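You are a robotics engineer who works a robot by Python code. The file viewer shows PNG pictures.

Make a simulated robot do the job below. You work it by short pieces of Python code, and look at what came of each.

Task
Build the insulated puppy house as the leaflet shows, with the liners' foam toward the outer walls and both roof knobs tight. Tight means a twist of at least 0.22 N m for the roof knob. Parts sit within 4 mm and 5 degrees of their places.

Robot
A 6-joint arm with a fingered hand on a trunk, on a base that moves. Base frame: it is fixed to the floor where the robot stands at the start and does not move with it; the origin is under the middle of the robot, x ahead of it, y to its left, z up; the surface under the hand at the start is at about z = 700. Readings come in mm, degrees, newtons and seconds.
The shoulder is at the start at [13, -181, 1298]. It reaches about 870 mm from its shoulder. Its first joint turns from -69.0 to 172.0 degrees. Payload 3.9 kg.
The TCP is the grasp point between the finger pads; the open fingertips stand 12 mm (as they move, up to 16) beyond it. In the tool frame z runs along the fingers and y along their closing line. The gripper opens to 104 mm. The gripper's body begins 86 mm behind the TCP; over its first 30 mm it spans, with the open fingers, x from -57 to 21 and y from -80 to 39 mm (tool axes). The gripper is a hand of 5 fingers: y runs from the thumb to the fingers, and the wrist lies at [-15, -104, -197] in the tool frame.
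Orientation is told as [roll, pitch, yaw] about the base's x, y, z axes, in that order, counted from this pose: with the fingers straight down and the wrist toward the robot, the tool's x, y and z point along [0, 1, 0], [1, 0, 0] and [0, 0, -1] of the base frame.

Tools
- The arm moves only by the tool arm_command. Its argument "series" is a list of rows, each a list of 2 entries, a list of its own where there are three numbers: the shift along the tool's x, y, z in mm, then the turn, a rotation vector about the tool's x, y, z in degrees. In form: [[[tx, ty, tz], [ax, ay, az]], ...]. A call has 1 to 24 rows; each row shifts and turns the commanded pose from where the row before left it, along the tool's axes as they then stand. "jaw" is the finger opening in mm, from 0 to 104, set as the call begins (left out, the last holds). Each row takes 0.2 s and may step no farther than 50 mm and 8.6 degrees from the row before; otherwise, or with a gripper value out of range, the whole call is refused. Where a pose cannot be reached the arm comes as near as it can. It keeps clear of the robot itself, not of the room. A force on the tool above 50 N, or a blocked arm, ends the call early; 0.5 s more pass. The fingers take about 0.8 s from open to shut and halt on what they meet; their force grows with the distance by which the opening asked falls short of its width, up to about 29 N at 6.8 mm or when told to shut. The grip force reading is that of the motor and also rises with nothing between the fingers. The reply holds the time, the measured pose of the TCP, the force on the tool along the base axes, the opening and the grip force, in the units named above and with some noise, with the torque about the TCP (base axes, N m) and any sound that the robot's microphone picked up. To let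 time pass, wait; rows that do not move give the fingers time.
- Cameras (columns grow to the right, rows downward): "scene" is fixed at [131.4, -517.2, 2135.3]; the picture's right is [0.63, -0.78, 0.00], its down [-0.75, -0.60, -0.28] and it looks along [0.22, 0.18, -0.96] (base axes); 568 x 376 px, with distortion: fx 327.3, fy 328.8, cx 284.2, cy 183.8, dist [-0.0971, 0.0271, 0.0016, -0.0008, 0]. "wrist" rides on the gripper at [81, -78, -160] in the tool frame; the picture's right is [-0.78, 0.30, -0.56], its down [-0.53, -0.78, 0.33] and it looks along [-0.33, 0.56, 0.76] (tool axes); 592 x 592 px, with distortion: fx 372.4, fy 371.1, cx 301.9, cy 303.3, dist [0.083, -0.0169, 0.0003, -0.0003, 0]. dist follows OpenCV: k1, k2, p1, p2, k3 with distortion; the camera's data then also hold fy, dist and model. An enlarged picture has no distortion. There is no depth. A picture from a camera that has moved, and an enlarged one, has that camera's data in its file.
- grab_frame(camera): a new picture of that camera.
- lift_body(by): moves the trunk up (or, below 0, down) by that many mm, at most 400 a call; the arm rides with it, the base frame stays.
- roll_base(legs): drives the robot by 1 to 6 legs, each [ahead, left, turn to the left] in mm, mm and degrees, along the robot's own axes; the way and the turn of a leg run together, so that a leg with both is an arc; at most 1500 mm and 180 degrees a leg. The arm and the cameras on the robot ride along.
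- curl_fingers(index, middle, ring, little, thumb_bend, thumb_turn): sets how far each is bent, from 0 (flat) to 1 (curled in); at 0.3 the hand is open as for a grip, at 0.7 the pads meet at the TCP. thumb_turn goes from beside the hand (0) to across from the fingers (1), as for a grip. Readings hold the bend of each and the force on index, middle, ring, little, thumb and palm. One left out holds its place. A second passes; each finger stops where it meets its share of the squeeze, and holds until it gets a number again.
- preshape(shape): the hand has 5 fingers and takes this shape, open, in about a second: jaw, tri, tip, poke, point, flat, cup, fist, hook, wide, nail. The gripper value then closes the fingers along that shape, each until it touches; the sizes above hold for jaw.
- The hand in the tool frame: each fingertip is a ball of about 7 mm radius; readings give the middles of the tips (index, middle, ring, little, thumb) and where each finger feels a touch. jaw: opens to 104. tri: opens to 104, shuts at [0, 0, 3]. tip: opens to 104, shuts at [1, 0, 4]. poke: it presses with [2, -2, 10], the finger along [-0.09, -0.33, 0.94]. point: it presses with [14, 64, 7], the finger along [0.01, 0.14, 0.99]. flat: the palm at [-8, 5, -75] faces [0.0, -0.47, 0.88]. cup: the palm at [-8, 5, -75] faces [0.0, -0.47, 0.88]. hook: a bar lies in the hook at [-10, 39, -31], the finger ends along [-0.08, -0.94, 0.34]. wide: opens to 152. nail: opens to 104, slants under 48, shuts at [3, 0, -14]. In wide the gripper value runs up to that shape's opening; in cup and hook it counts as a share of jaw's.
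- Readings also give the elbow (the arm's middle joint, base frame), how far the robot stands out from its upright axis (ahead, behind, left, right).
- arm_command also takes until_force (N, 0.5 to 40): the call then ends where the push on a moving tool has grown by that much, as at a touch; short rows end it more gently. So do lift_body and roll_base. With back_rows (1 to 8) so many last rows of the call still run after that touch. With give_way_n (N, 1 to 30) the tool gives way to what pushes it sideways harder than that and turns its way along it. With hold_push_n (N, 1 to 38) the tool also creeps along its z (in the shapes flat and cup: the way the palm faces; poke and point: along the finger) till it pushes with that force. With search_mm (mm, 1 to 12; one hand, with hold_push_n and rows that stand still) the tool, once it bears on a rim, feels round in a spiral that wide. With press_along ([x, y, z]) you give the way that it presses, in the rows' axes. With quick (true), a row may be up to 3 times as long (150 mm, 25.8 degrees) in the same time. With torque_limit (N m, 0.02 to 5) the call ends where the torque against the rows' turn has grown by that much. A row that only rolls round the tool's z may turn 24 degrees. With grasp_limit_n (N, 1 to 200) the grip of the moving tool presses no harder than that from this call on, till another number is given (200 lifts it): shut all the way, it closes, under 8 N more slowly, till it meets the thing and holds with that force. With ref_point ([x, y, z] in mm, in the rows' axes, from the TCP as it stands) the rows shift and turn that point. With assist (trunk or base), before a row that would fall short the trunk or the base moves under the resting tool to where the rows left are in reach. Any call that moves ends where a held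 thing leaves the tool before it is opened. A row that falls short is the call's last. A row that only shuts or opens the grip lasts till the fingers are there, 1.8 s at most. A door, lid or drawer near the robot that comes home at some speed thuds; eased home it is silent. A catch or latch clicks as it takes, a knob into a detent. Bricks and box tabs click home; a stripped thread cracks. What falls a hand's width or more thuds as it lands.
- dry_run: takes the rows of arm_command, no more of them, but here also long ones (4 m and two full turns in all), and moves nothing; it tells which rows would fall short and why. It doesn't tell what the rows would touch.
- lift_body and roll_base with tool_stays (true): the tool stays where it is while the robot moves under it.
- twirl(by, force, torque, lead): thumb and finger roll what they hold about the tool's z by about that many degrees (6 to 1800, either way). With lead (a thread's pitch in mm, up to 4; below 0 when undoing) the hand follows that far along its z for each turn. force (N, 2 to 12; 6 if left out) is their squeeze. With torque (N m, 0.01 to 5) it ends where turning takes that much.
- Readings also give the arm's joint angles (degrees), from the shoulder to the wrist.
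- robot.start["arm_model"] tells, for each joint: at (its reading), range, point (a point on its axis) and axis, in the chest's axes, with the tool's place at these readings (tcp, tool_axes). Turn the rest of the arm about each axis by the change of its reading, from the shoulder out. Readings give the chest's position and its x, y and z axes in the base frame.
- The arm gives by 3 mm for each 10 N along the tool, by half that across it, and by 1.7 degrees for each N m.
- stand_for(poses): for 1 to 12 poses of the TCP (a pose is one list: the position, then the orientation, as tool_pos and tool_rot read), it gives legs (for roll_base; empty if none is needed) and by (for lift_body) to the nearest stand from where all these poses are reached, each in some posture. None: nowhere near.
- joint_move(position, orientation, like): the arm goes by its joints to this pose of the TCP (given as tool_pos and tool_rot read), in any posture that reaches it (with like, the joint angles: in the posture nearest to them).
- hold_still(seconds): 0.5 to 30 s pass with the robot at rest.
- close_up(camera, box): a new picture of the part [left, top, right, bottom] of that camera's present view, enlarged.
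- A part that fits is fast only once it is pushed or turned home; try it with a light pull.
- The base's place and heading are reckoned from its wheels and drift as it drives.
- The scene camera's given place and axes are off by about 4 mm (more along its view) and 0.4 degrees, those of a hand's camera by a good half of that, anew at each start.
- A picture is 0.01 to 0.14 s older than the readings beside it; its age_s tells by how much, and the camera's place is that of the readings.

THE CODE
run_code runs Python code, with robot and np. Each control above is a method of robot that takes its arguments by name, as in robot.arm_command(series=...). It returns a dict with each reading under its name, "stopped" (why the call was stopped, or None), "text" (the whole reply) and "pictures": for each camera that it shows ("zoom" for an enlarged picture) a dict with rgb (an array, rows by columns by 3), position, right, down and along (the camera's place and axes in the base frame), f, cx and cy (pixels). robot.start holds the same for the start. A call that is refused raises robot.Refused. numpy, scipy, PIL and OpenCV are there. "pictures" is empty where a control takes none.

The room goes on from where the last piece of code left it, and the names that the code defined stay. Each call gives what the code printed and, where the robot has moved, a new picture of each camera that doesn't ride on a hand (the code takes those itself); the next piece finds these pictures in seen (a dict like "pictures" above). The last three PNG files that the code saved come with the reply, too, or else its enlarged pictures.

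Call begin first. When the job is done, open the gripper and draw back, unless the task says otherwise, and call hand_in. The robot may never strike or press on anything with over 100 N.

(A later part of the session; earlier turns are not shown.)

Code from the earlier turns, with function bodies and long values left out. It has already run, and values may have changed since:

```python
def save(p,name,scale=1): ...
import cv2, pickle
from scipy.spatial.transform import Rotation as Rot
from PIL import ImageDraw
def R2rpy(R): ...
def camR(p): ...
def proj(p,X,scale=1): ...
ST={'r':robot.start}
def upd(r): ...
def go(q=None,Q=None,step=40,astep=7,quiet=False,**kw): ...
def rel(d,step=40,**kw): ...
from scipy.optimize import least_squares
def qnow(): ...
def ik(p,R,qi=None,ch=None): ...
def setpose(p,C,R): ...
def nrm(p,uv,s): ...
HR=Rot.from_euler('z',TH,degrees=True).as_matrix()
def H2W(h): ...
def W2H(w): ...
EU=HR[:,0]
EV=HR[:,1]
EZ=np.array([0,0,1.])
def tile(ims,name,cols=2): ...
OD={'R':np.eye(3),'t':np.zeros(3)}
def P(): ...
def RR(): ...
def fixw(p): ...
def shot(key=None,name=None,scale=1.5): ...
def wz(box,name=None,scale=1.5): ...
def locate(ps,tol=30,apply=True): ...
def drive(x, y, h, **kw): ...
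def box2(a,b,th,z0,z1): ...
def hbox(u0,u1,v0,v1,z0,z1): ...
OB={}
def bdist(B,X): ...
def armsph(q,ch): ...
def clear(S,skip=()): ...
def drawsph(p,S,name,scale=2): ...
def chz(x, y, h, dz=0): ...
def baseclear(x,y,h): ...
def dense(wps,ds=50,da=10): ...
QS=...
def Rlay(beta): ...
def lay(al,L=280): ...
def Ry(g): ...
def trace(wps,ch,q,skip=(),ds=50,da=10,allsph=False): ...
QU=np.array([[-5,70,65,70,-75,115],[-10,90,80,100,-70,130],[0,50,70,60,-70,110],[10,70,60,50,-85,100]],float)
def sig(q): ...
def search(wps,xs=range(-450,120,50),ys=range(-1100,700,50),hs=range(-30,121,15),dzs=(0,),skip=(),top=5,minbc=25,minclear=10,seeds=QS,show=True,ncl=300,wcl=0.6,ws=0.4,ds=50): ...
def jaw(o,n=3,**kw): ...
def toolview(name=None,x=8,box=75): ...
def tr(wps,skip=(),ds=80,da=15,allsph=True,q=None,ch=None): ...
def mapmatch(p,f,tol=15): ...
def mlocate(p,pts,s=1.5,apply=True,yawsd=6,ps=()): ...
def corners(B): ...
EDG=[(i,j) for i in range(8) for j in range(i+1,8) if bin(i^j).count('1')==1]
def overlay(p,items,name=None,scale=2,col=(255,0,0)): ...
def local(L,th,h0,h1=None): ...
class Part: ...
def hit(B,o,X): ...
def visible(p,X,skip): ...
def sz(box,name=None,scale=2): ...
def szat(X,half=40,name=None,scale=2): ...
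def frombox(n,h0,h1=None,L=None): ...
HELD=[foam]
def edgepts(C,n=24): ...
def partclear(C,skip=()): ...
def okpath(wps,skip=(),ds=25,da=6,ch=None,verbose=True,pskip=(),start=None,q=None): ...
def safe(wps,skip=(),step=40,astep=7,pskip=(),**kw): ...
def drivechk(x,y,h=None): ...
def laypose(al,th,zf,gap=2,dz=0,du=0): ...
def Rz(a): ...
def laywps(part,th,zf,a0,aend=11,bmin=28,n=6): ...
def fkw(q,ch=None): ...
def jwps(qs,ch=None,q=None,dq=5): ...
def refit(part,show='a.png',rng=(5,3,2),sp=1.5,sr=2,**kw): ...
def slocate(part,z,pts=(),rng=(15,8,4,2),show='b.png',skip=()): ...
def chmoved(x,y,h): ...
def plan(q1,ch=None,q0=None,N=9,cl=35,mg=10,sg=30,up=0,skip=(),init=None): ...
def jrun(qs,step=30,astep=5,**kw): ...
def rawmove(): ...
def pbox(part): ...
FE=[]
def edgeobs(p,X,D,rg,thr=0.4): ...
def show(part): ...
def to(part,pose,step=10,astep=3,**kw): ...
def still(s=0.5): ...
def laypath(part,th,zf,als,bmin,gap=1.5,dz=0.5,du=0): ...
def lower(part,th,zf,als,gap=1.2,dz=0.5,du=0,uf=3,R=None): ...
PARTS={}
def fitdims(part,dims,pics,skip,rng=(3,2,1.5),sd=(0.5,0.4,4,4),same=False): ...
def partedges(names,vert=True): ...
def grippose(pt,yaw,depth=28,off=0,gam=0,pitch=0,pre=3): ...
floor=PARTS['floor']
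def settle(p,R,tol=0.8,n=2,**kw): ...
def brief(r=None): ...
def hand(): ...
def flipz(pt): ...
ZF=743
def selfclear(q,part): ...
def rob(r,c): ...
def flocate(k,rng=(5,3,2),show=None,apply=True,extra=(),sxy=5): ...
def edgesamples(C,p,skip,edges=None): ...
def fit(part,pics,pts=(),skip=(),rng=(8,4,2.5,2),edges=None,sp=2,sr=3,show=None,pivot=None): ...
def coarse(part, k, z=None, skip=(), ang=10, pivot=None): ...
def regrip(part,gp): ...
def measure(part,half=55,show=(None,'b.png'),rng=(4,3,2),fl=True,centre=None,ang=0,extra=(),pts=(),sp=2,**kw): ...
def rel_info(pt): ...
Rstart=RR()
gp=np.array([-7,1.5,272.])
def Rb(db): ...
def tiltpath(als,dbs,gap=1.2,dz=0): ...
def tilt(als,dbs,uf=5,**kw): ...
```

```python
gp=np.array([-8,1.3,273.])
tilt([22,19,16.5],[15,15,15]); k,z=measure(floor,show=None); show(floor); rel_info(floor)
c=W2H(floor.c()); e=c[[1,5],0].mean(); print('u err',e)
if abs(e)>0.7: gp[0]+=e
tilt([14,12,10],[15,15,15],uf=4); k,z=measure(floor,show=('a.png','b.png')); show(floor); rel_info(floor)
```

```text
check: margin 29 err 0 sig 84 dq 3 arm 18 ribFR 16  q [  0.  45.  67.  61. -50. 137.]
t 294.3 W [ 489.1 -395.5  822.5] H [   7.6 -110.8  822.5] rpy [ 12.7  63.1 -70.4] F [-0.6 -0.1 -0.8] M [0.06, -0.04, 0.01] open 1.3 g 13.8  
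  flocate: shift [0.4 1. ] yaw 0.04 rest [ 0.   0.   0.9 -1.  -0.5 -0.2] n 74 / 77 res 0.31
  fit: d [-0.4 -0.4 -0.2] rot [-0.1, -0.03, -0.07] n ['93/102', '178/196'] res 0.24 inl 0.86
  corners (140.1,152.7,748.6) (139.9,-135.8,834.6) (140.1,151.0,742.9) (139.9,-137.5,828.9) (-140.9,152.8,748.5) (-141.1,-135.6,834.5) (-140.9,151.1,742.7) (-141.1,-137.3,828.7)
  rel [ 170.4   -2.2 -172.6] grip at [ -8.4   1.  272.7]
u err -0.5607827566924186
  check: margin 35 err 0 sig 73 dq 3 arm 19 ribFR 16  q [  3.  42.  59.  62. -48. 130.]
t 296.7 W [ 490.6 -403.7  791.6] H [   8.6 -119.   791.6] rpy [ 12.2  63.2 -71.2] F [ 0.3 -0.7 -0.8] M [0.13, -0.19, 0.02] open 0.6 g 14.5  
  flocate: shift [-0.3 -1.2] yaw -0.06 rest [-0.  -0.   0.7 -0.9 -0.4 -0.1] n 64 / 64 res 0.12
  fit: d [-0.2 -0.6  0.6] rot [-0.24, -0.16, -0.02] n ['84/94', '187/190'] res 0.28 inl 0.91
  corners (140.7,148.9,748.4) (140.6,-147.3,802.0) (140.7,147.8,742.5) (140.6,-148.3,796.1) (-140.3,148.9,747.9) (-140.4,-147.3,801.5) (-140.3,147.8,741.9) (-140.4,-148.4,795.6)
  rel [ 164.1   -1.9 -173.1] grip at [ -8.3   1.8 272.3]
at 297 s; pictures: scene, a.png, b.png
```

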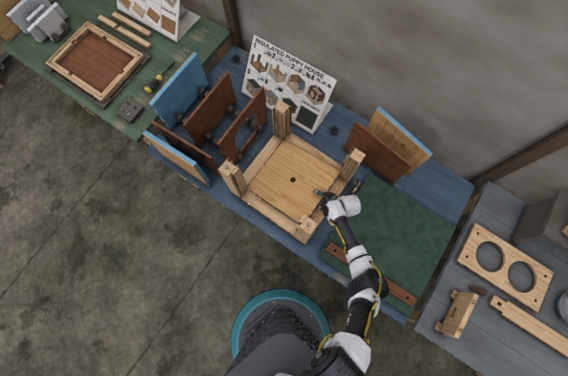

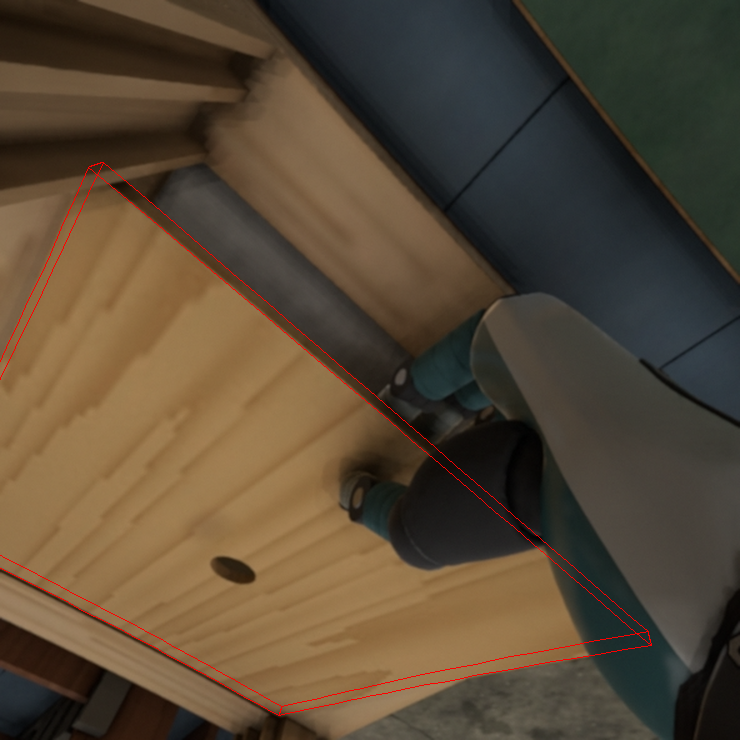

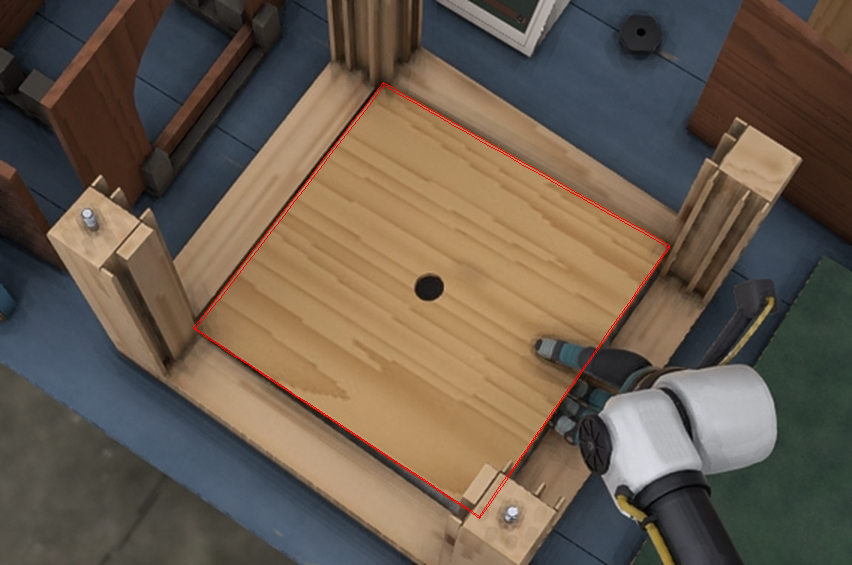

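```python
Rfix=RR(); HELD.clear()
safe([(P()+EV*1.0-EZ*3,Rfix)],skip=('sillR',),step=3,until_force=3)
jaw(14,n=4); brief(); hand()
upd(robot.curl_fingers(thumb_bend=0.45))
r=safe([(H2W(np.r_[W2H(P())[:2],777]),Rfix)],skip=('sillR',),step=2,until_force=2)
if r['stopped']: rel([0,0,2])
safe([(P()-EV*28,Rfix)],skip=('sillR',),step=3,until_force=5); hand()
safe([(P()-EV*24+EZ*0.5,Rfix)],skip=('sillR',),step=2,until_force=5); hand()
still(); floor.R,floor.t=laypose(0,6,742.7,gap=1.8)
k=shot(); z=szat(H2W([0,0,750]),50)
save(k,'a.png',1.25); save(z,'b.png',2)
```

```text
check: margin 42 err 0 sig 71 dq 1 arm 26 ribFR 16  q [  4.  41.  58.  62. -48. 129.]
t 298.1 W [ 490.9 -404.   789. ] H [   8.9 -119.4  789. ] rpy [ 12.2  63.2 -71.2] F [ 0.1 -1.  -1.2] M [0.16, -0.12, -0.06] open 0.9 g 14.4  
t 299.9 W [ 490.9 -403.9  788.6] H [   8.9 -119.3  788.6] rpy [ 12.   63.3 -71.5] F [ 0.3 -0.6 -0.7] M [0.0, 0.01, 0.04] open 14.5 g 0.0  
   !! mean force: [0.21, -0.18, -1.28]
  open 14.5 g 0.0 ff [1.5, 0.0, 0.1, 0.0, 0.0, 0.0] touch [[6.3, 9.0, 2.7], None, None, None, None]
  check: margin 43 err 0 sig 64 dq 4 arm 27 ribFR 14  q [  7.  40.  53.  62. -47. 126.]
t 302.6 W [ 491.2 -403.9  781.3] H [   9.2 -119.3  781.3] rpy [ 11.8  63.1 -71.6] F [ 0.3 -0.4 -0.3] M [-0.1, 0.02, 0.0] open 39.6 g 1.2 STOP: stopped in row 6: the force on the tool changed by as much as was asked; the commanded pose now lies on the row's line, as far along as the tool got
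t 303.3 W [ 490.2 -404.7  780.9] H [   8.2 -120.1  780.9] rpy [ 12.   63.1 -71.5] F [ 0.9  0.4 -1.6] M [0.02, 0.02, -0.02] open 39.6 g 1.2  
  check: margin 44 err 0 sig 67 dq 3 arm 27 ribFR 16  q [ -1.  43.  60.  66. -45. 128.]
t 305.7 W [ 492.1 -432.1  781.6] H [   8.5 -147.4  781.6] rpy [ 12.   63.2 -71.5] F [-0.2  0.3 -1.3] M [0.01, 0.01, 0.03] open 39.6 g 0.4  
  open 39.6 g 0.4 ff [1.4, 0.2, 0.0, 0.0, 0.0, 0.0] touch [[6.1, 8.3, 1.8], None, None, None, None]
  check: margin 43 err 0 sig 72 dq 5 arm 36 ribFR 16  q [ -6.  46.  63.  70. -43. 129.]
t 308.7 W [ 493.9 -455.7  784.5] H [   9.1 -171.1  784.5] rpy [ 12.   63.3 -70.9] F [-0.3  0.3 -0.6] M [0.0, 0.0, -0.01] open 37.7 g 0.0  
  open 37.7 g 0.0 ff [0.0, 0.1, 0.0, 0.0, 0.1, 0.0] touch None
at 309 s; pictures: scene, a.png, b.png
```

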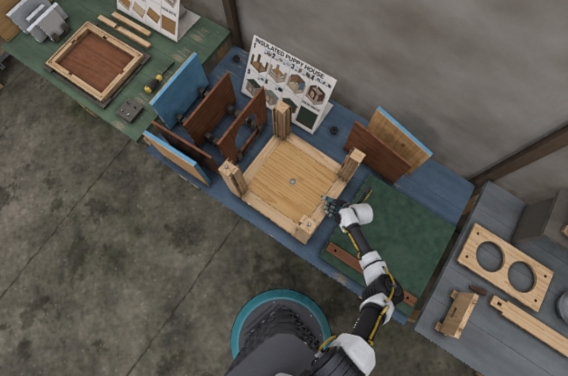

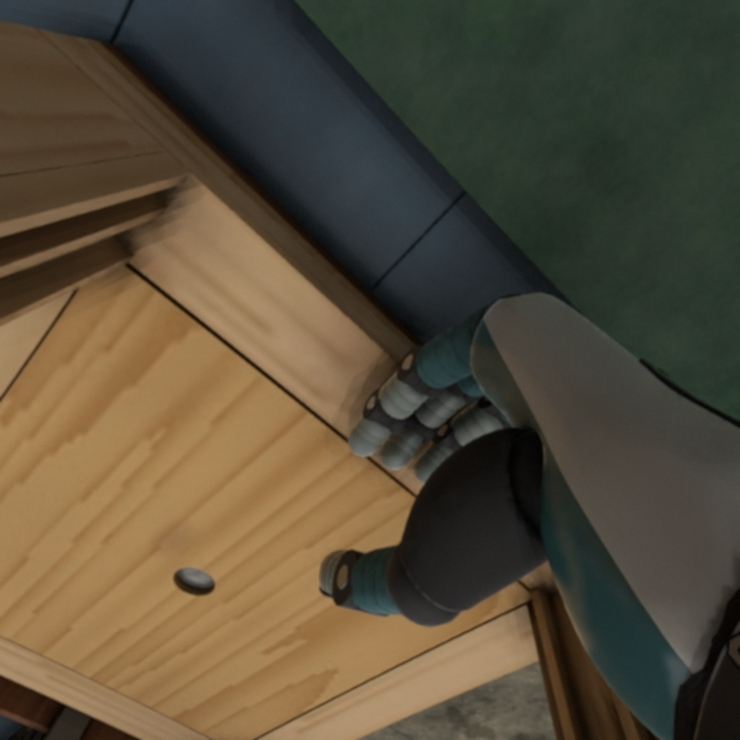

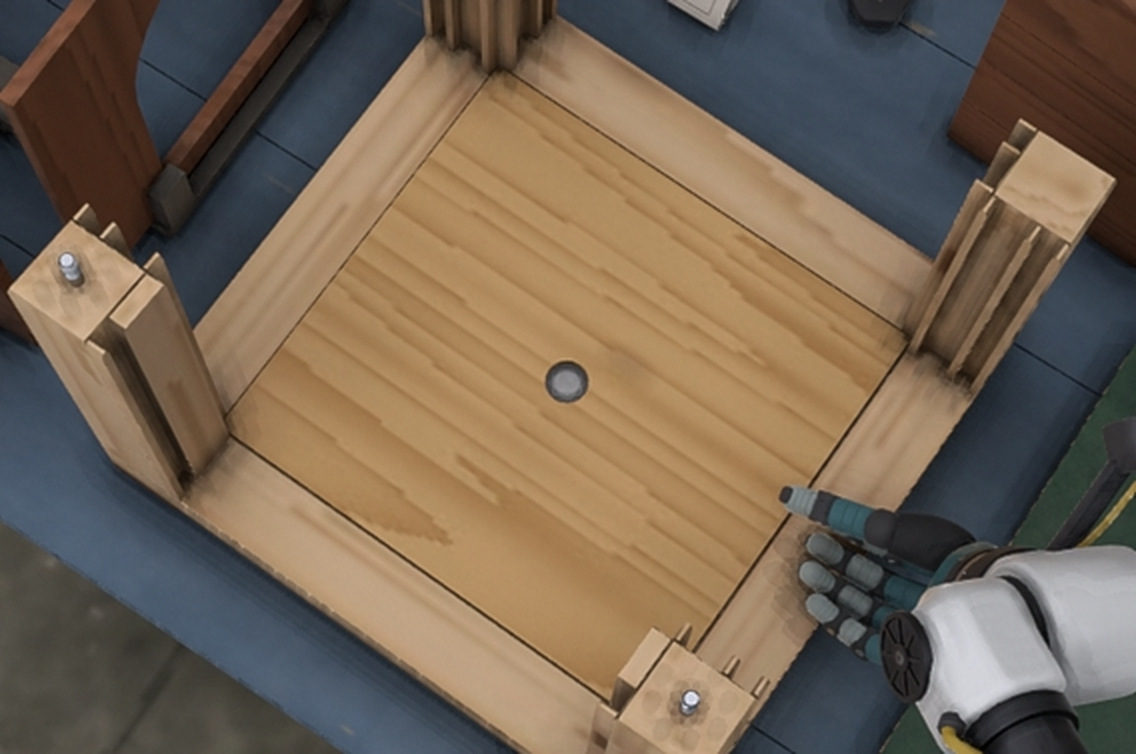

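```python
jaw(45); safe([(P()-EV*20+EZ*40,Rfix)],skip=('sillR',))
OB['deck']=hbox(-142,142,-152,152,700,749)
qs=plan(np.array([50,45,75,45,-95,110.]),N=6); jrun(qs)
LR=PARTS['LR']; QA=np.vstack([QS,QU])
for gam,pt in ((0,0),(0,-3),(8,0),(-8,0)):
    g,Rg=grippose(LR,0,25,0,gam,pt,pre=0); print('gam',gam,pt,g)
    r=search([(g+[0,0,60],Rg),(g,Rg),(g+[0,0,305],Rg)],xs=range(0,101,10),ys=range(-900,-400,25),hs=range(40,91,10),dzs=(0,60),top=2,minbc=33,seeds=QA)
    Ri=Rz(93.13-R2rpy(Rg)[2])@Rg
    r=search([(H2W([0,168,1275]),Ri),(H2W([0,168,980]),Ri)],xs=range(-300,60,25),ys=range(-900,-200,40),hs=range(30,101,10),dzs=(0,),top=2,minbc=33,seeds=QA)
```

```text
check: margin 34 err 0 sig 72 dq 7 arm 46 roof 34  q [-18.  55.  75.  75. -40. 138.]
t 312.1 W [ 493.1 -477.   823.1] H [   7.1 -192.3  823.1] rpy [ 13.   63.1 -70.3] F [ 0.4  0.8 -0.2] M [0.01, 0.01, 0.0] open 46.3 g 0.1  
  check: margin 20 err 0 sig 80 dq 3 arm 37 ribFR 16  q [ 50.  45.  75.  45. -95. 110.]
t 319.4 W [ 482.2 -222.5 1220.5] H [  10.1   62.3 1220.5] rpy [44.9 48.1 -8.7] F [ 0.1  1.1 -0.2] M [0.0, 0.01, -0.03] open 46.0 g 0.0  
gam 0 0 [ 869.  -539.4  930.4]
23.2 (20, -600, 60, 60) m23 s57 cl50 WR [ 39.  46.  54.  13. -70.  38.] [ 77.  45.  46.  -3. -91.  21.]
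22.6 (20, -475, 50, 60) m25 s56 cl50 WR [ 40.  46.  53.  17. -68.  28.] [ 78.  44.  46.   2. -90.  13.]
21.7 (25, -700, 70, 0) m22 s54 cl54 studR [ 80.   3.  47.  16. -93. -20.] [ 57.   3.  38.  19. -62. -29.]
21.2 (0, -780, 100, 0) m21 s54 cl51 studR [ 75.  38.  51.  25. -94. -18.] [ 45.  37.  45.  38. -61. -21.]
gam 0 -3 [ 869.  -539.4  930.4]
25.6 (20, -500, 50, 60) m25 s64 cl45 WR [ 39.  43.  56.  13. -67.  32.] [ 74.  42.  51.   1. -89.  16.]
25.0 (20, -475, 50, 60) m25 s65 cl45 WR [ 36.  46.  58.  17. -66.  32.] [ 72.  45.  53.   4. -90.  15.]
23.5 (25, -740, 80, 0) m23 s58 cl46 studR [ 77.  13.  51.  19. -91. -18.] [ 54.  13.  42.  24. -59. -26.]
22.1 (0, -780, 100, 0) m22 s63 cl47 studR [ 71.  40.  57.  30. -93. -15.] [ 41.  38.  50.  40. -58. -19.]
gam 8 0 [ 869.  -539.4  930.4]
22.1 (20, -550, 60, 60) m22 s58 cl51 WR [ 35.  49.  55.  12. -73.  36.] [ 75.  47.  47.  -6. -93.  15.]
22.1 (30, -600, 60, 60) m22 s59 cl51 WR [ 41.  43.  52.   4. -75.  36.] [ 77.  42.  45. -11. -93.  18.]
23.4 (25, -740, 80, 0) m23 s66 cl38 studR [ 78.  10.  51.   9. -91. -21.] [ 53.   9.  43.  13. -59. -24.]
22.8 (0, -700, 70, 0) m25 s56 cl53 studR [ 80.   3.  47.  10. -90. -25.] [ 56.   2.  38.  12. -58. -30.]
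gam -8 0 [ 869.  -539.4  930.4]
24.1 (40, -700, 60, 60) m25 s60 cl47 WR [ 45.  37.  52.   8. -69.  44.] [ 78.  37.  46.  -3. -90.  31.]
24.0 (20, -625, 60, 60) m24 s60 cl47 WR [ 38.  47.  55.  19. -67.  42.] [ 75.  45.  49.   4. -91.  26.]
19.1 (25, -780, 100, 0) m19 s50 cl62 studR [ 75.  39.  52.  32. -96. -12.] [ 46.  37.  44.  45. -63. -20.]
18.2 (0, -740, 90, 0) m18 s45 cl59 studR [ 78.  30.  49.  30. -96. -16.] [ 52.  28.  39.  40. -65. -26.]
at 319 s; pictures: scene
```

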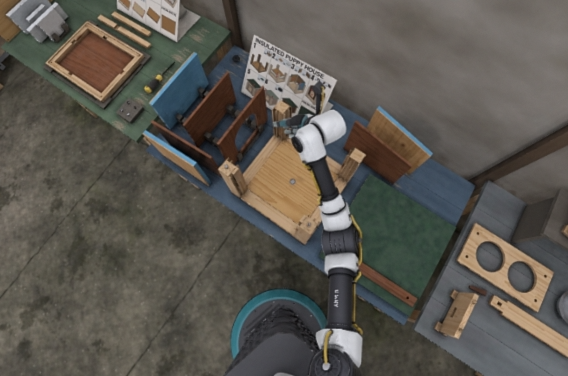

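```python
g,Rg=grippose(LR,0,25,0,0,0,pre=0); Ri=Rz(93.13-R2rpy(Rg)[2])@Rg
ins=[(H2W([0,168,1275]),Ri),(H2W([0,168,980]),Ri)]; pick=[(g+[0,0,60],Rg),(g,Rg),(g+[0,0,305],Rg)]
for b in ((30,-660,60),(35,-680,65),(35,-700,65),(35,-700,70)):
    print(b,round(baseclear(*b)))
    okpath(pick[1:],ch=chz(*b,50),start=pick[0],q=np.array([40,45,55,12,-70,38.]),skip=('LR',)); okpath(ins[1:],ch=chz(*b,0),start=ins[0],q=np.array([80,3,47,16,-93,-20.]))
```

```text
(30, -660, 60) 40
  check: margin 26 err 0 sig 46 dq 9 arm 32 WR 28  q [ 79.  38.  42.  -9. -89.  25.]
  check: margin 16 err 0 sig 64 dq 10 arm 47 studR 8  q [ 55.  -6.  42.  15. -64. -31.]
(35, -680, 65) 38
  check: margin 22 err 0 sig 57 dq 6 arm 32 WR 28  q [ 74.  43.  48.  -5. -93.  27.]
  check: margin 20 err 0 sig 65 dq 6 arm 43 studR 8  q [ 55.  -3.  42.  16. -64. -29.]
(35, -700, 65) 40
  check: margin 25 err 0 sig 49 dq 8 arm 32 WR 28  q [ 77.  41.  43.  -9. -90.  27.]
  check: margin 19 err 0 sig 25 dq 8 arm 68 WD 32  q [ 64.  -3.  25.  17. -56. -31.]
(35, -700, 70) 43
  check: margin 21 err 0 sig 58 dq 11 arm 32 WR 28  q [ 71.  49.  50.  -3. -94.  29.]
  check: margin 21 err 0 sig 62 dq 4 arm 45 studR 8  q [ 55.   2.  42.  17. -63. -27.]
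at 319 s; pictures: none, as the robot has not moved
```

```python
def goto_stand(FB,hov,Rh,seed,cl=45,N=7):
    ch=chmoved(*FB); qh,e=ik(hov,Rh,np.array(seed,float),ch); print('hover q',qh,e); assert e<1
    qs=plan(qh,N=N,cl=cl); jrun(qs,step=45,astep=8)
    assert drivechk(*FB)>20
    drive(*FB)
    if HELD: HELD[0].follow()
upd(robot.preshape(shape='tri')); jaw(48)
drive(-140,-690,68)
goto_stand((33,-690,68),g+[-10,0,180],Rg,[50,45,60,10,-80,35])
upd(robot.lift_body(by=-50)); brief()
still(); k=shot(); flocate(k,rng=(12,8,5,3,2),extra=partedges(['LR','WR']),show='a.png',sxy=8)
```

```text
t 324.1 W [ 568.2 -338.8 1219.3] H [  89.6  -58.5 1219.3] rpy [ 44.8  48.3 -20.3] F [-0.4  0.7  0.3] M [-0.01, 0.01, 0.0] open 47.1 g 0.0  
base [-141.8 -692.7   68.1] stands out [614.0, 294.0, 284.0, 607.0]
hover q [ 37.8  50.8  62.9  13.2 -82.8  45.7] 0.0015301947778666035
  check: margin 20 err 0 sig 70 dq 4 arm 164 postBR 33  q [ 39.  50.  61.  12. -82.  45.]
t 327.8 W [ 688.1 -541.4 1108.4] H [ 198.3 -267.3 1108.4] rpy [ 0.  -0.1 -2.2] F [-0.2 -0.8  0.2] M [-0.02, 0.01, -0.03] open 47.1 g 0.1  
drive: arm 114 wall 32 part 1000000000  base 43
t 329.8 W [ 862.6 -536.5 1106.7] H [ 372.8 -271.9 1106.7] rpy [ 0.1  0.1 -2.3] F [-1.  -0.8  1. ] M [0.01, 0.01, -0.01] open 47.1 g 0.0  
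base [  34.1 -689.6   68.2] stands out [487.0, 326.0, 284.0, 781.0]
t 331.0 W [ 861.3 -536.1 1058.2] H [ 371.6 -271.5 1058.2] rpy [ 0.2 -0.1 -2.1] F [-0.1  0.2 -0.5] M [-0.03, 0.02, -0.01] open 47.1 g 0.1  
  flocate: shift [-0.2  1.6] yaw 0.02 rest [-0.   0.  -0.2  0.1  0.   0. ] n 67 / 93 res 0.23
at 332 s; pictures: scene, a.png
```

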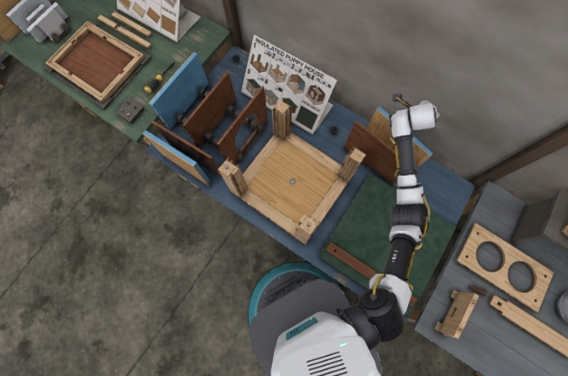

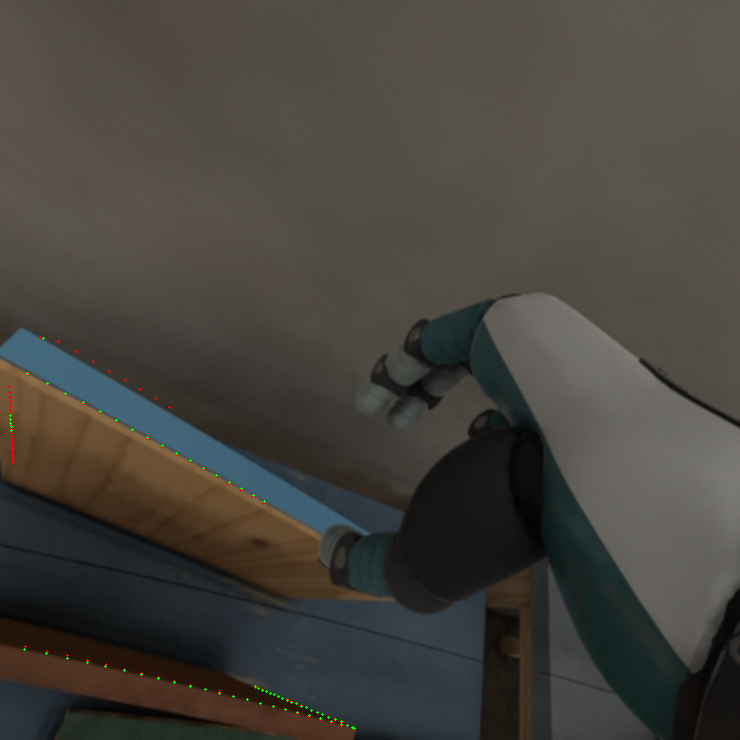

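```python
def tensor(p):
    img=cv2.GaussianBlur(np.sqrt(p['rgb'].astype(np.float32)),(0,0),0.8); gx=cv2.Sobel(img,cv2.CV_32F,1,0)/8;gy=cv2.Sobel(img,cv2.CV_32F,0,1)/8
    return [cv2.GaussianBlur((a*b).sum(2),(0,0),0.9) for a,b in ((gx,gx),(gx,gy),(gy,gy))]
def escore(p,J,Xw,tg):
    n=len(Xw); u=proj(p,Xw.reshape(-1,3)); tg=np.tile(tg,(n,1)); h,w=J[0].shape; ix=np.clip(np.rint(u[:,0]).astype(int),0,w-1);iy=np.clip(np.rint(u[:,1]).astype(int),0,h-1)
    a,b,c=J[0][iy,ix],J[1][iy,ix],J[2][iy,ix]
    v=np.sqrt(np.maximum(a*tg[:,1]**2-2*b*tg[:,0]*tg[:,1]+c*tg[:,0]**2,0))-np.sqrt(np.maximum(a*tg[:,0]**2+2*b*tg[:,0]*tg[:,1]+c*tg[:,1]**2,0))
    return np.clip(v,0,0.4).reshape(n,-1).sum(1)
def flocate(k,rng=(4,2.5,2),show=None,apply=True,extra=(),sxy=5,wide=0,parts=None):
    X=[];D=[]
    for a,b in list(FE)+list(extra):
        a=H2W(a);b=H2W(b);L=np.linalg.norm(b-a);n=max(3,int(L/8))
        for t in np.linspace(0,1,n+2)[1:-1]: X.append(a+(b-a)*t);D.append((b-a)/L)
    X=np.array(X);D=np.array(D); setpose(k,OD['R']@k['odo'][0]+OD['t'],OD['R']@k['odo'][1]); m=k['position'].copy(); Rc=camR(k)
    ok=visible(k,X+(m-X)/np.linalg.norm(m-X,axis=1)[:,None]*8,()); X=X[ok];D=D[ok]
    for n in (parts if parts is not None else [n for n in PARTS if n in OB and n not in PLACED]):
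        C=PARTS[n].c(); W,Dp,_=edgesamples(C,k,(n,),[e for e in EDG if e[0]%2 or e[1]%2]); Xp=W@C; o=Xp[:,2]>760; X=np.vstack([X,Xp[o]]);D=np.vstack([D,Dp[o]])
    if HELD and len(X):
        B=pbox(HELD[0]); ok=~hit((B[0],B[1],B[2]+6),m,X); X=X[ok];D=D[ok]
    if len(X)<20: print('  flocate: too few edges'); return
    x=np.zeros(9)
    def pose(x): G=Rot.from_rotvec([0,0,x[2]/1000]).as_matrix(); return m+[x[0],x[1],0]+x[3:6],G@Rc@Rot.from_rotvec(x[6:9]/1000).as_matrix(),G
    if wide:
        J=tensor(k); tg=proj(k,X+D)-proj(k,X); tg/=np.linalg.norm(tg,axis=1)[:,None]; g=np.arange(-wide,wide+.1,1.); G2=np.array(np.meshgrid(g,g,[0])).reshape(3,-1).T; best=(-1,)
        for yw in (-12,-6,0,6,12):
            S=escore(k,J,(X[None]-m-G2[:,None])@Rot.from_rotvec([0,0,yw/1000]).as_matrix()+m,tg)*(1-abs(yw)*0.004); i=S.argmax(); best=max(best,(S[i],G2[i,0],G2[i,1],yw,np.median(S)))
        x[:3]=best[1:4]; print('  wide',np.array(best)); C,R,G=pose(x); setpose(k,C,R); sxy=max(sxy,wide)
    for rg in rng:
        o=edgeobs(k,X,D,rg)
        if len(o)<20: print('  flocate: too few edges',len(o)); setpose(k,m,Rc); return
        I=[a[0] for a in o];NN=np.array([a[1] for a in o]);N=np.array([nrm(k,a[2],1) for a in o])
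        def e(x): C,R,G=pose(x); Xc=(X[I]-C)@R; return ((Xc[:,:2]/Xc[:,2:]-N)*NN).sum(1)*Xc[:,2]
        x=least_squares(lambda x:np.r_[rob(e(x),max(0.8,rg/3))/1.8,x[:2]/sxy,x[2]/min(sxy,7),x[3:6]/0.7,x[6:9]/1.2],x).x; C,R,G=pose(x); setpose(k,C,R)
    print('  flocate: shift',x[:2],'yaw %.2f'%np.degrees(x[2]/1000),'dz %.1f'%x[5],'n',len(o),'/',len(X),'res %.2f'%np.median(np.abs(e(x))))
    if apply: OD['R']=G@OD['R']; OD['t']=G@(OD['t']-m)+m+[x[0],x[1],0]
    if HELD: HELD[0].follow()
    if show:
        im=overlay(k,[],None,1.25);Dr=ImageDraw.Draw(im)
        for u in proj(k,X,1.25): Dr.ellipse([u[0]-1,u[1]-1,u[0]+1,u[1]+1],fill=(255,0,0))
        for a in o: u=(a[2]+.5)*1.25-.5; Dr.ellipse([u[0]-1,u[1]-1,u[0]+1,u[1]+1],fill=(0,255,0))
        im.save(show)
PLACED=set()
flocate(k,wide=15)
safe([(g+[0,0,58],Rg)])
still(); k=shot(); flocate(k,wide=8,show='a.png')
```

```text
wide [37.6  1.   3.   0.   9.5]
  flocate: shift [0.8 0.9] yaw -0.21 dz -0.1 n 99 / 125 res 0.72
  check: margin 33 err 0 sig 67 dq 4 arm 52 LR 32  q [ 35.  48.  55.  12. -72.  47.]
t 332.4 W [ 868.9 -536.7  987.7] H [ 379.1 -272.5  987.7] rpy [ 0.1  0.  -2.3] F [0.7 0.3 0.1] M [0.02, -0.03, 0.02] open 47.1 g 0.0  
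  wide [19.5  2.  -7.  -6.   4. ]
  flocate: shift [ 1.3 -3.4] yaw -0.10 dz 0.3 n 42 / 57 res 0.42
at 333 s; pictures: scene, a.png
```

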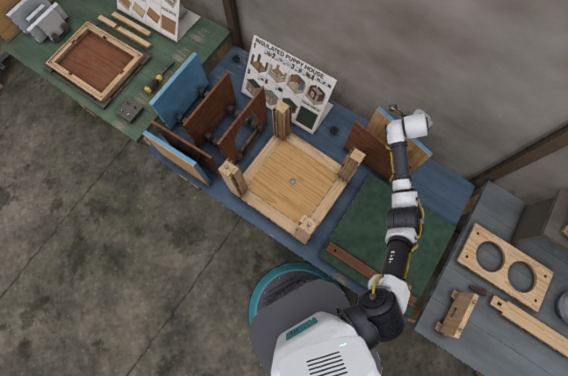

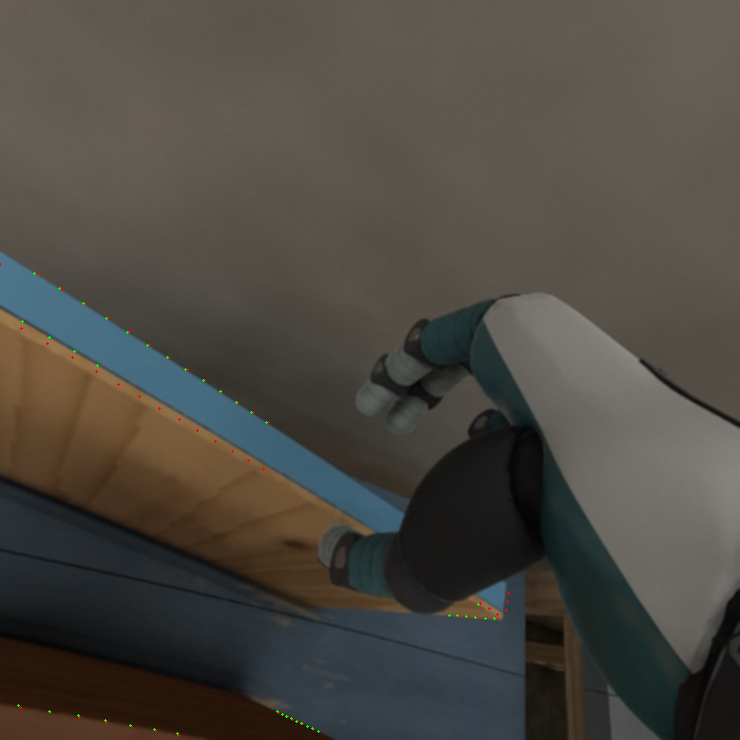

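```python
def take(name,g,Rg,force=16,pre=32,lift=25):
    pt=PARTS[name]
    safe([(g,Rg)],skip=(name,),step=15,until_force=3); settle(g,Rg)
    assert not ST['r']['stopped']
    jaw(pre); jaw(0,n=6,grasp_limit_n=7); jaw(0,n=4,grasp_limit_n=force); brief(); hand()
    OB.pop(name)
    if pt.R[:,1]@RR()[:,1]<0: flipz(pt)
    pt.attach(); HELD[:]=[pt]
    safe([(P()+EZ*lift,None)],step=6,until_force=10,pskip=('table',)); jaw(0); brief()
take('LR',g,Rg)
k,z=measure(LR,fl=False,ang=4,show=('a.png','b.png'),sp=4); rel_info(LR)
```

```text
check: margin 44 err 0 sig 59 dq 3 arm 32 WR 28  q [ 35.  44.  46.   9. -63.  48.]
t 335.7 W [ 870.1 -541.   931.1] H [ 380.  -276.9  931.1] rpy [-0.1  0.1 -2.5] F [-0.2 -0.7 -0.6] M [0.01, -0.01, 0.0] open 47.1 g 0.2  
t 341.7 W [ 868.6 -539.6  930.8] H [ 378.6 -275.4  930.8] rpy [-0.1  0.  -2.5] F [ 0.2  0.9 -0.2] M [-0.03, -0.07, 0.0] open 14.8 g 15.6  
   !! mean force: [-0.03, -0.07, -0.24]
  open 14.8 g 15.6 ff [8.0, 6.8, 0.0, 0.0, 14.8, 0.0] touch [[9.2, 9.0, 4.8], [-8.9, 8.9, 4.0], None, None, [-0.2, -11.2, 2.2]]
  check: margin 44 err 0 sig 59 dq 4 arm 32 WR 28 part 80 WR q [ 35.  46.  50.  10. -67.  48.]
t 343.1 W [ 867.7 -539.1  955.4] H [ 377.8 -274.8  955.4] rpy [-0.1  0.1 -2.5] F [-0.8  0.2 -1.9] M [-0.03, 0.0, 0.0] open 13.8 g 16.0  
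t 343.8 W [ 867.9 -539.3  955.2] H [ 378.  -275.   955.2] rpy [-0.1  0.1 -2.5] F [ 0.7 -1.3 -1.5] M [-0.02, -0.03, -0.02] open 13.8 g 16.2  
   !! mean force: [-0.2, -0.3, -1.78]
  coarse [-1.6  0.8  0.8] score 40 (median 21)
  fit: d [0.5 0.6 0.1] rot [0.24, 0.5, 0.39] n ['48/59', '76/77'] res 0.11 inl 1.00
  rel [178.8   1.3 178.6] grip at [  0.8  -0.8 230.7]
at 344 s; pictures: scene, a.png, b.png
```

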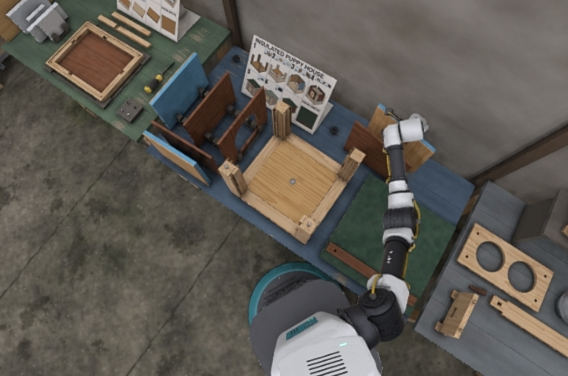

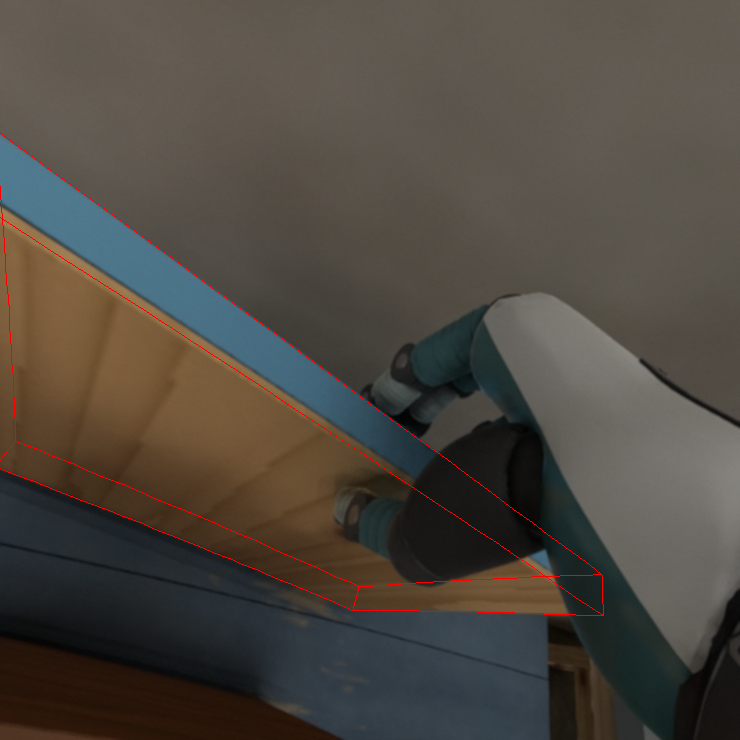

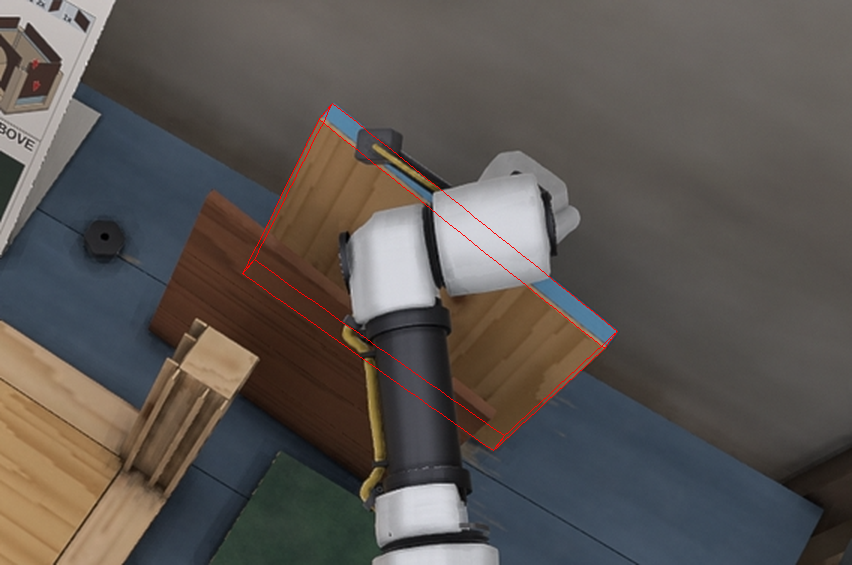

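```python
safe([(P()+EZ*200,None)],step=25)
upd(robot.lift_body(by=50)); LR.follow()
safe([(P()+[-20,0,45],None)],step=25)
def slot(n,u,v,dz=0,du=0,dv=0):
    nn={'+v':EV,'-v':-EV,'+u':EU,'-u':-EU}[n]; return np.array([np.cross(nn,EZ),nn,EZ]).T,H2W([u+du,v+dv,749+dz])
def carry(pt,pose,seed,N=9,cl=32,up=0.5):
    p,R=pt.tool_for(*pose); qh,e=ik(p,R,np.array(seed,float)); print('q',qnow(),'->',qh,'e %.1f'%e); assert e<1
    qs=plan(qh,N=N,cl=cl,up=up); print('self clear',min(round(selfclear(q,pt)) for q in qs),'tilt %.1f'%max(np.degrees(np.arccos((fkw(q)[1]@pt.rel[0])[2,2])) for q in qs))
    return qs
qs=carry(LR,slot('+v',0,167.8,dz=305,du=8),[80,3,47,16,-93,-20]); jrun(qs)
k,z=measure(LR,ang=4,show=('a.png','b.png'),sp=3); rel_info(LR); show(LR)
```

```text
check: margin 24 err 0 sig 65 dq 4 arm 44 WR 29 part 21 table q [ 54.  51.  59.   8. -91.  36.]
t 346.6 W [ 868.2 -538.3 1154.8] H [ 378.3 -274.  1154.8] rpy [-0.1  0.1 -2.6] F [-0.6  0.4 -2.2] M [0.0, -0.02, -0.03] open 12.5 g 15.5  
  check: margin 17 err 0 sig 66 dq 4 arm 104 wall 32 part 72 WR q [ 59.  50.  63.   5. -98.  34.]
t 348.8 W [ 848.9 -540.6 1250.1] H [ 358.9 -275.3 1250.1] rpy [-0.1  0.1 -2.5] F [ 0.6  0.2 -2.8] M [-0.02, 0.0, 0.01] open 12.8 g 15.9  
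q [ 58.2  49.9  63.9   4.9 -98.9  34.4] -> [ 79.3   1.5  51.2  16.5 -95.1 -18.1] e 0.0
self clear 58 tilt 0.5
  check: margin 17 err 0 sig 70 dq 3 arm 125 wall 32 part 24 postFL q [ 79.   2.  51.  17. -95. -18.]
t 355.5 W [ 476.8 -119.4 1280.7] H [  10.3  165.6 1280.7] rpy [ 1.4 -1.1 92. ] F [-0.1 -0.5 -2.3] M [-0.03, -0.01, 0.01] open 12.7 g 16.0  
  coarse [ 0.8 -0.8 -0.8] score 39 (median 23)
  flocate: shift [-0.3 -0.6] yaw -0.17 dz -0.4 n 226 / 267 res 0.41
  fit: d [-1.1 -1.3 -0.4] rot [0.17, 0.84, 0.34] n ['57/58', '115/116'] res 0.23 inl 0.93
  rel [179.7   1.3 179.1] grip at [  2.    0.4 231.1]
  corners (-133.2,159.5,1049.6) (-132.9,155.4,1324.9) (-133.0,178.6,1049.9) (-132.8,174.5,1325.2) (149.4,157.1,1049.3) (149.6,153.6,1284.7) (149.5,176.2,1049.6) (149.8,172.7,1285.0)
at 356 s; pictures: scene, a.png, b.png
```

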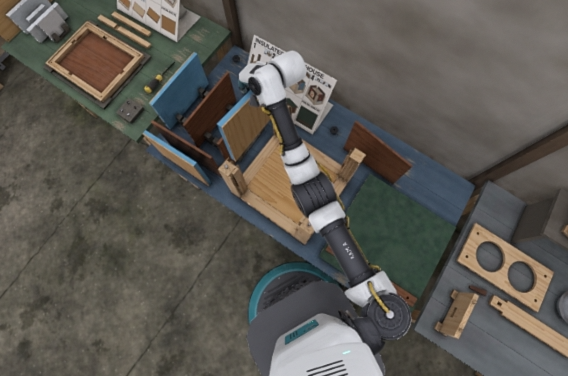

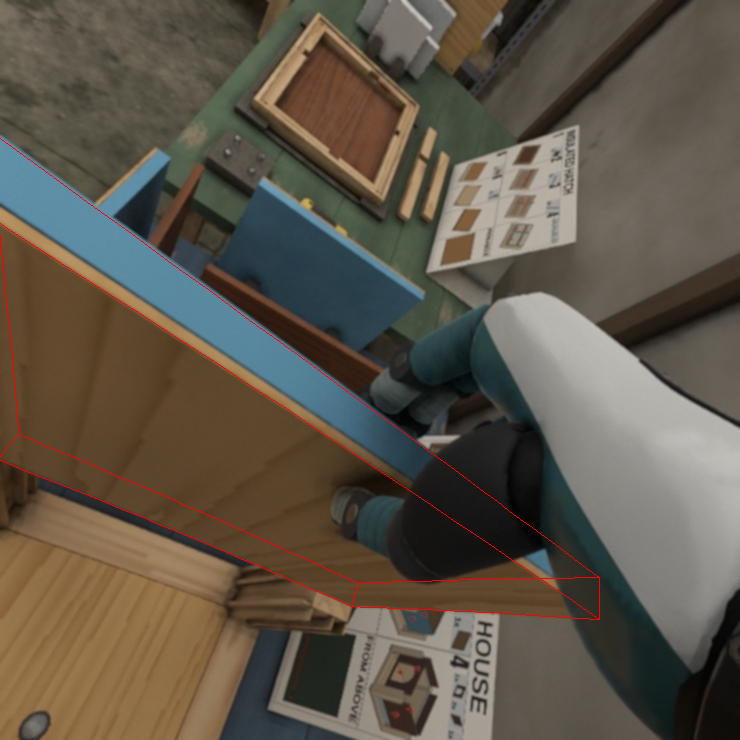

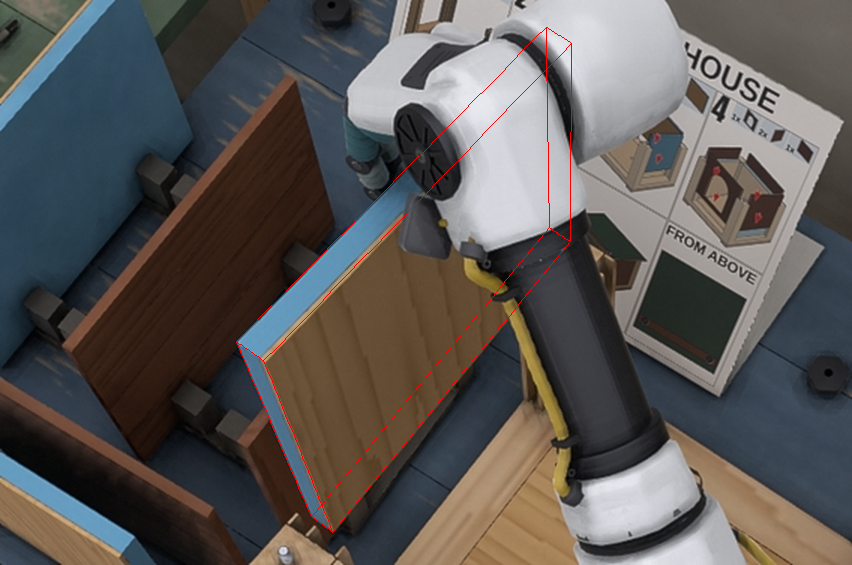

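```python
def botends(pt): c=W2H(pt.c()); return (c[0]+c[2])/2,(c[4]+c[6])/2
def report(pt):
    a,b=botends(pt); h=pt.R[:,2]@HR; print('  bottom ends',a,b,'lean(deg)',np.round(np.degrees(h[:2]),2).tolist())
def err(pt,pose):
    C=pt.c(); T_=pt.loc@pose[0].T+pose[1]; d=(C-T_)[::2]; return np.abs(d[:,:2]).max(),np.abs(d[:,2]).max()
def align(pt,pose,tol=0.8,n=4,show=None,**kw):
    for i in range(n):
        p,R=pt.tool_for(*pose); go(p,R,step=10,astep=3,quiet=True,until_force=3)
        if ST['r']['stopped']: brief()
        k,z=measure(pt,show=None,sp=1.5,**kw); report(pt); e=err(pt,pose)
        if e[0]<tol and e[1]<2.5: break
    return k,z
def endviews(pt,name='b.png',half=14):
    ims=[]; C=pt.c()
    for X in ((C[0]+C[2])/2,(C[4]+C[6])/2):
        z=szat(X,half); ims.append(overlay(z,[C],None,1))
    k=shot()
    for X in ((C[0]+C[2])/2,(C[4]+C[6])/2):
        u=proj(k,X)[0]
        if (X-k['position'])@k['along']>50 and -20<u[0]<612 and -20<u[1]<612:
            x0=np.clip(u[0]-55,0,592-110);y0=np.clip(u[1]-55,0,592-110); ims.append(overlay(wz([x0,y0,x0+110,y0+110]),[C],None,376/592))
    tile(ims,name)
k,z=align(LR,slot('+v',0,167.8,dz=282,du=3))
endviews(LR)
```

```text
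flocate: shift [-0.2 -0.5] yaw 0.08 dz -0.6 n 234 / 243 res 0.41
  fit: d [-1.   0.9  0.3] rot [-0.89, -0.59, -0.76] n ['37/61', '96/115'] res 0.31 inl 0.87
  bottom ends [-137.   167.9 1031.1] [ 145.5  165.1 1033.9] lean(deg) [-0.56, 0.58]
  flocate: shift [0.9 0.3] yaw -0.03 dz -0.3 n 220 / 228 res 0.43
  fit: d [ 0.1 -1.8  0.2] rot [0.4, 0.99, 1.44] n ['44/58', '118/118'] res 0.24 inl 0.91
  bottom ends [-139.7  163.5 1032.8] [ 142.8  170.7 1029.4] lean(deg) [0.7, -0.17]
  flocate: shift [-0.6 -0.7] yaw -0.08 dz -0.8 n 237 / 245 res 0.45
  fit: d [ 1.  -1.   0.3] rot [0.03, 0.02, -0.0] n ['39/58', '110/114'] res 0.16 inl 0.97
  bottom ends [-138.1  168.1 1031.3] [ 144.4  167.9 1031.7] lean(deg) [-0.08, -0.1]
at 360 s; pictures: scene, b.png
```

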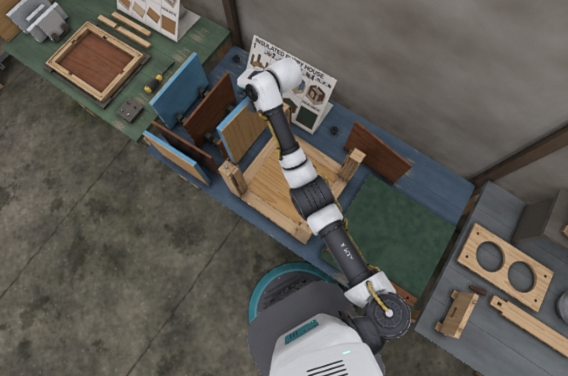

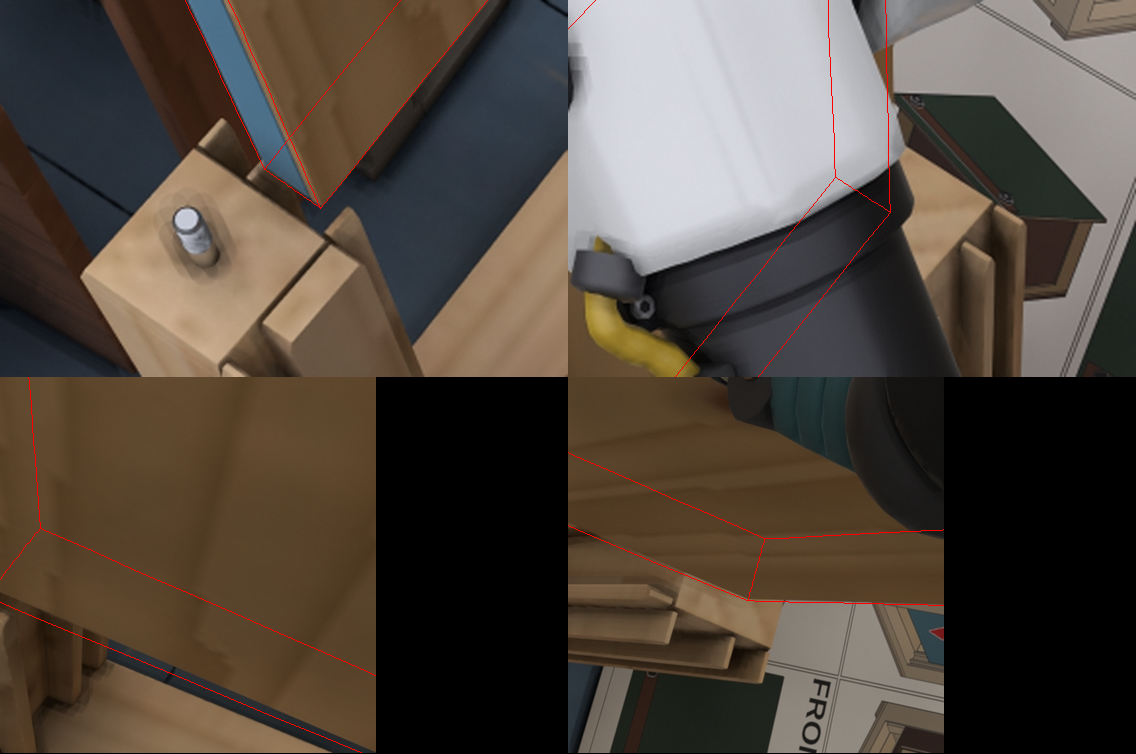

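```python
def down(pt,dz,uf=2,step=5):
    r=go(P()-EZ*dz,None,step=step,until_force=uf); pt.follow(); return not r['stopped']
down(LR,38)
k,z=measure(LR,show=None,sp=1.5); report(LR)
k,z=align(LR,slot('+v',0,167.8,dz=242,du=0),n=3)
endviews(LR)
```

```text
t 362.2 W [ 470.9 -119.4 1223.9] H [   4.5  165.9 1223.9] rpy [ 0.8 -0.8 91.4] F [ 0.6 -0.5 -1.4] M [0.01, 0.0, -0.01] open 13.0 g 16.1  
  flocate: shift [-0.3 -2.4] yaw -0.03 dz 0.9 n 333 / 341 res 0.43
  fit: d [-0.6  2.2  0.9] rot [0.27, 0.06, -0.62] n ['57/59', '104/105'] res 0.34 inl 0.87
  bottom ends [-139.7  166.8  994.7] [142.9 163.4 994.9] lean(deg) [-0.04, -0.37]
  flocate: shift [-0.8 -0.1] yaw 0.01 dz 1.2 n 300 / 309 res 0.43
  fit: d [1.1 0.2 0.9] rot [-0.52, -0.19, -0.5] n ['57/60', '101/104'] res 0.32 inl 0.89
  bottom ends [-141.3  167.9  991.5] [141.2 164.6 991. ] lean(deg) [0.11, 0.55]
  flocate: shift [ 0.9 -0.2] yaw 0.01 dz 0.8 n 254 / 262 res 0.41
  fit: d [-0.6 -0.3  0.5] rot [0.02, -0.08, -0.59] n ['56/60', '101/104'] res 0.39 inl 0.82
  bottom ends [-140.7  167.5  992.7] [141.8 164.8 993.6] lean(deg) [-0.17, 0.23]
  flocate: shift [0.5 0. ] yaw 0.03 dz 0.9 n 239 / 246 res 0.42
  fit: d [-0.6 -0.2  0.1] rot [-0.59, -0.08, 0.19] n ['56/61', '98/107'] res 0.37 inl 0.82
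  bottom ends [-141.9  165.8  991. ] [140.6 166.7 990.7] lean(deg) [0.08, 0.53]
at 366 s; pictures: scene, b.png
```

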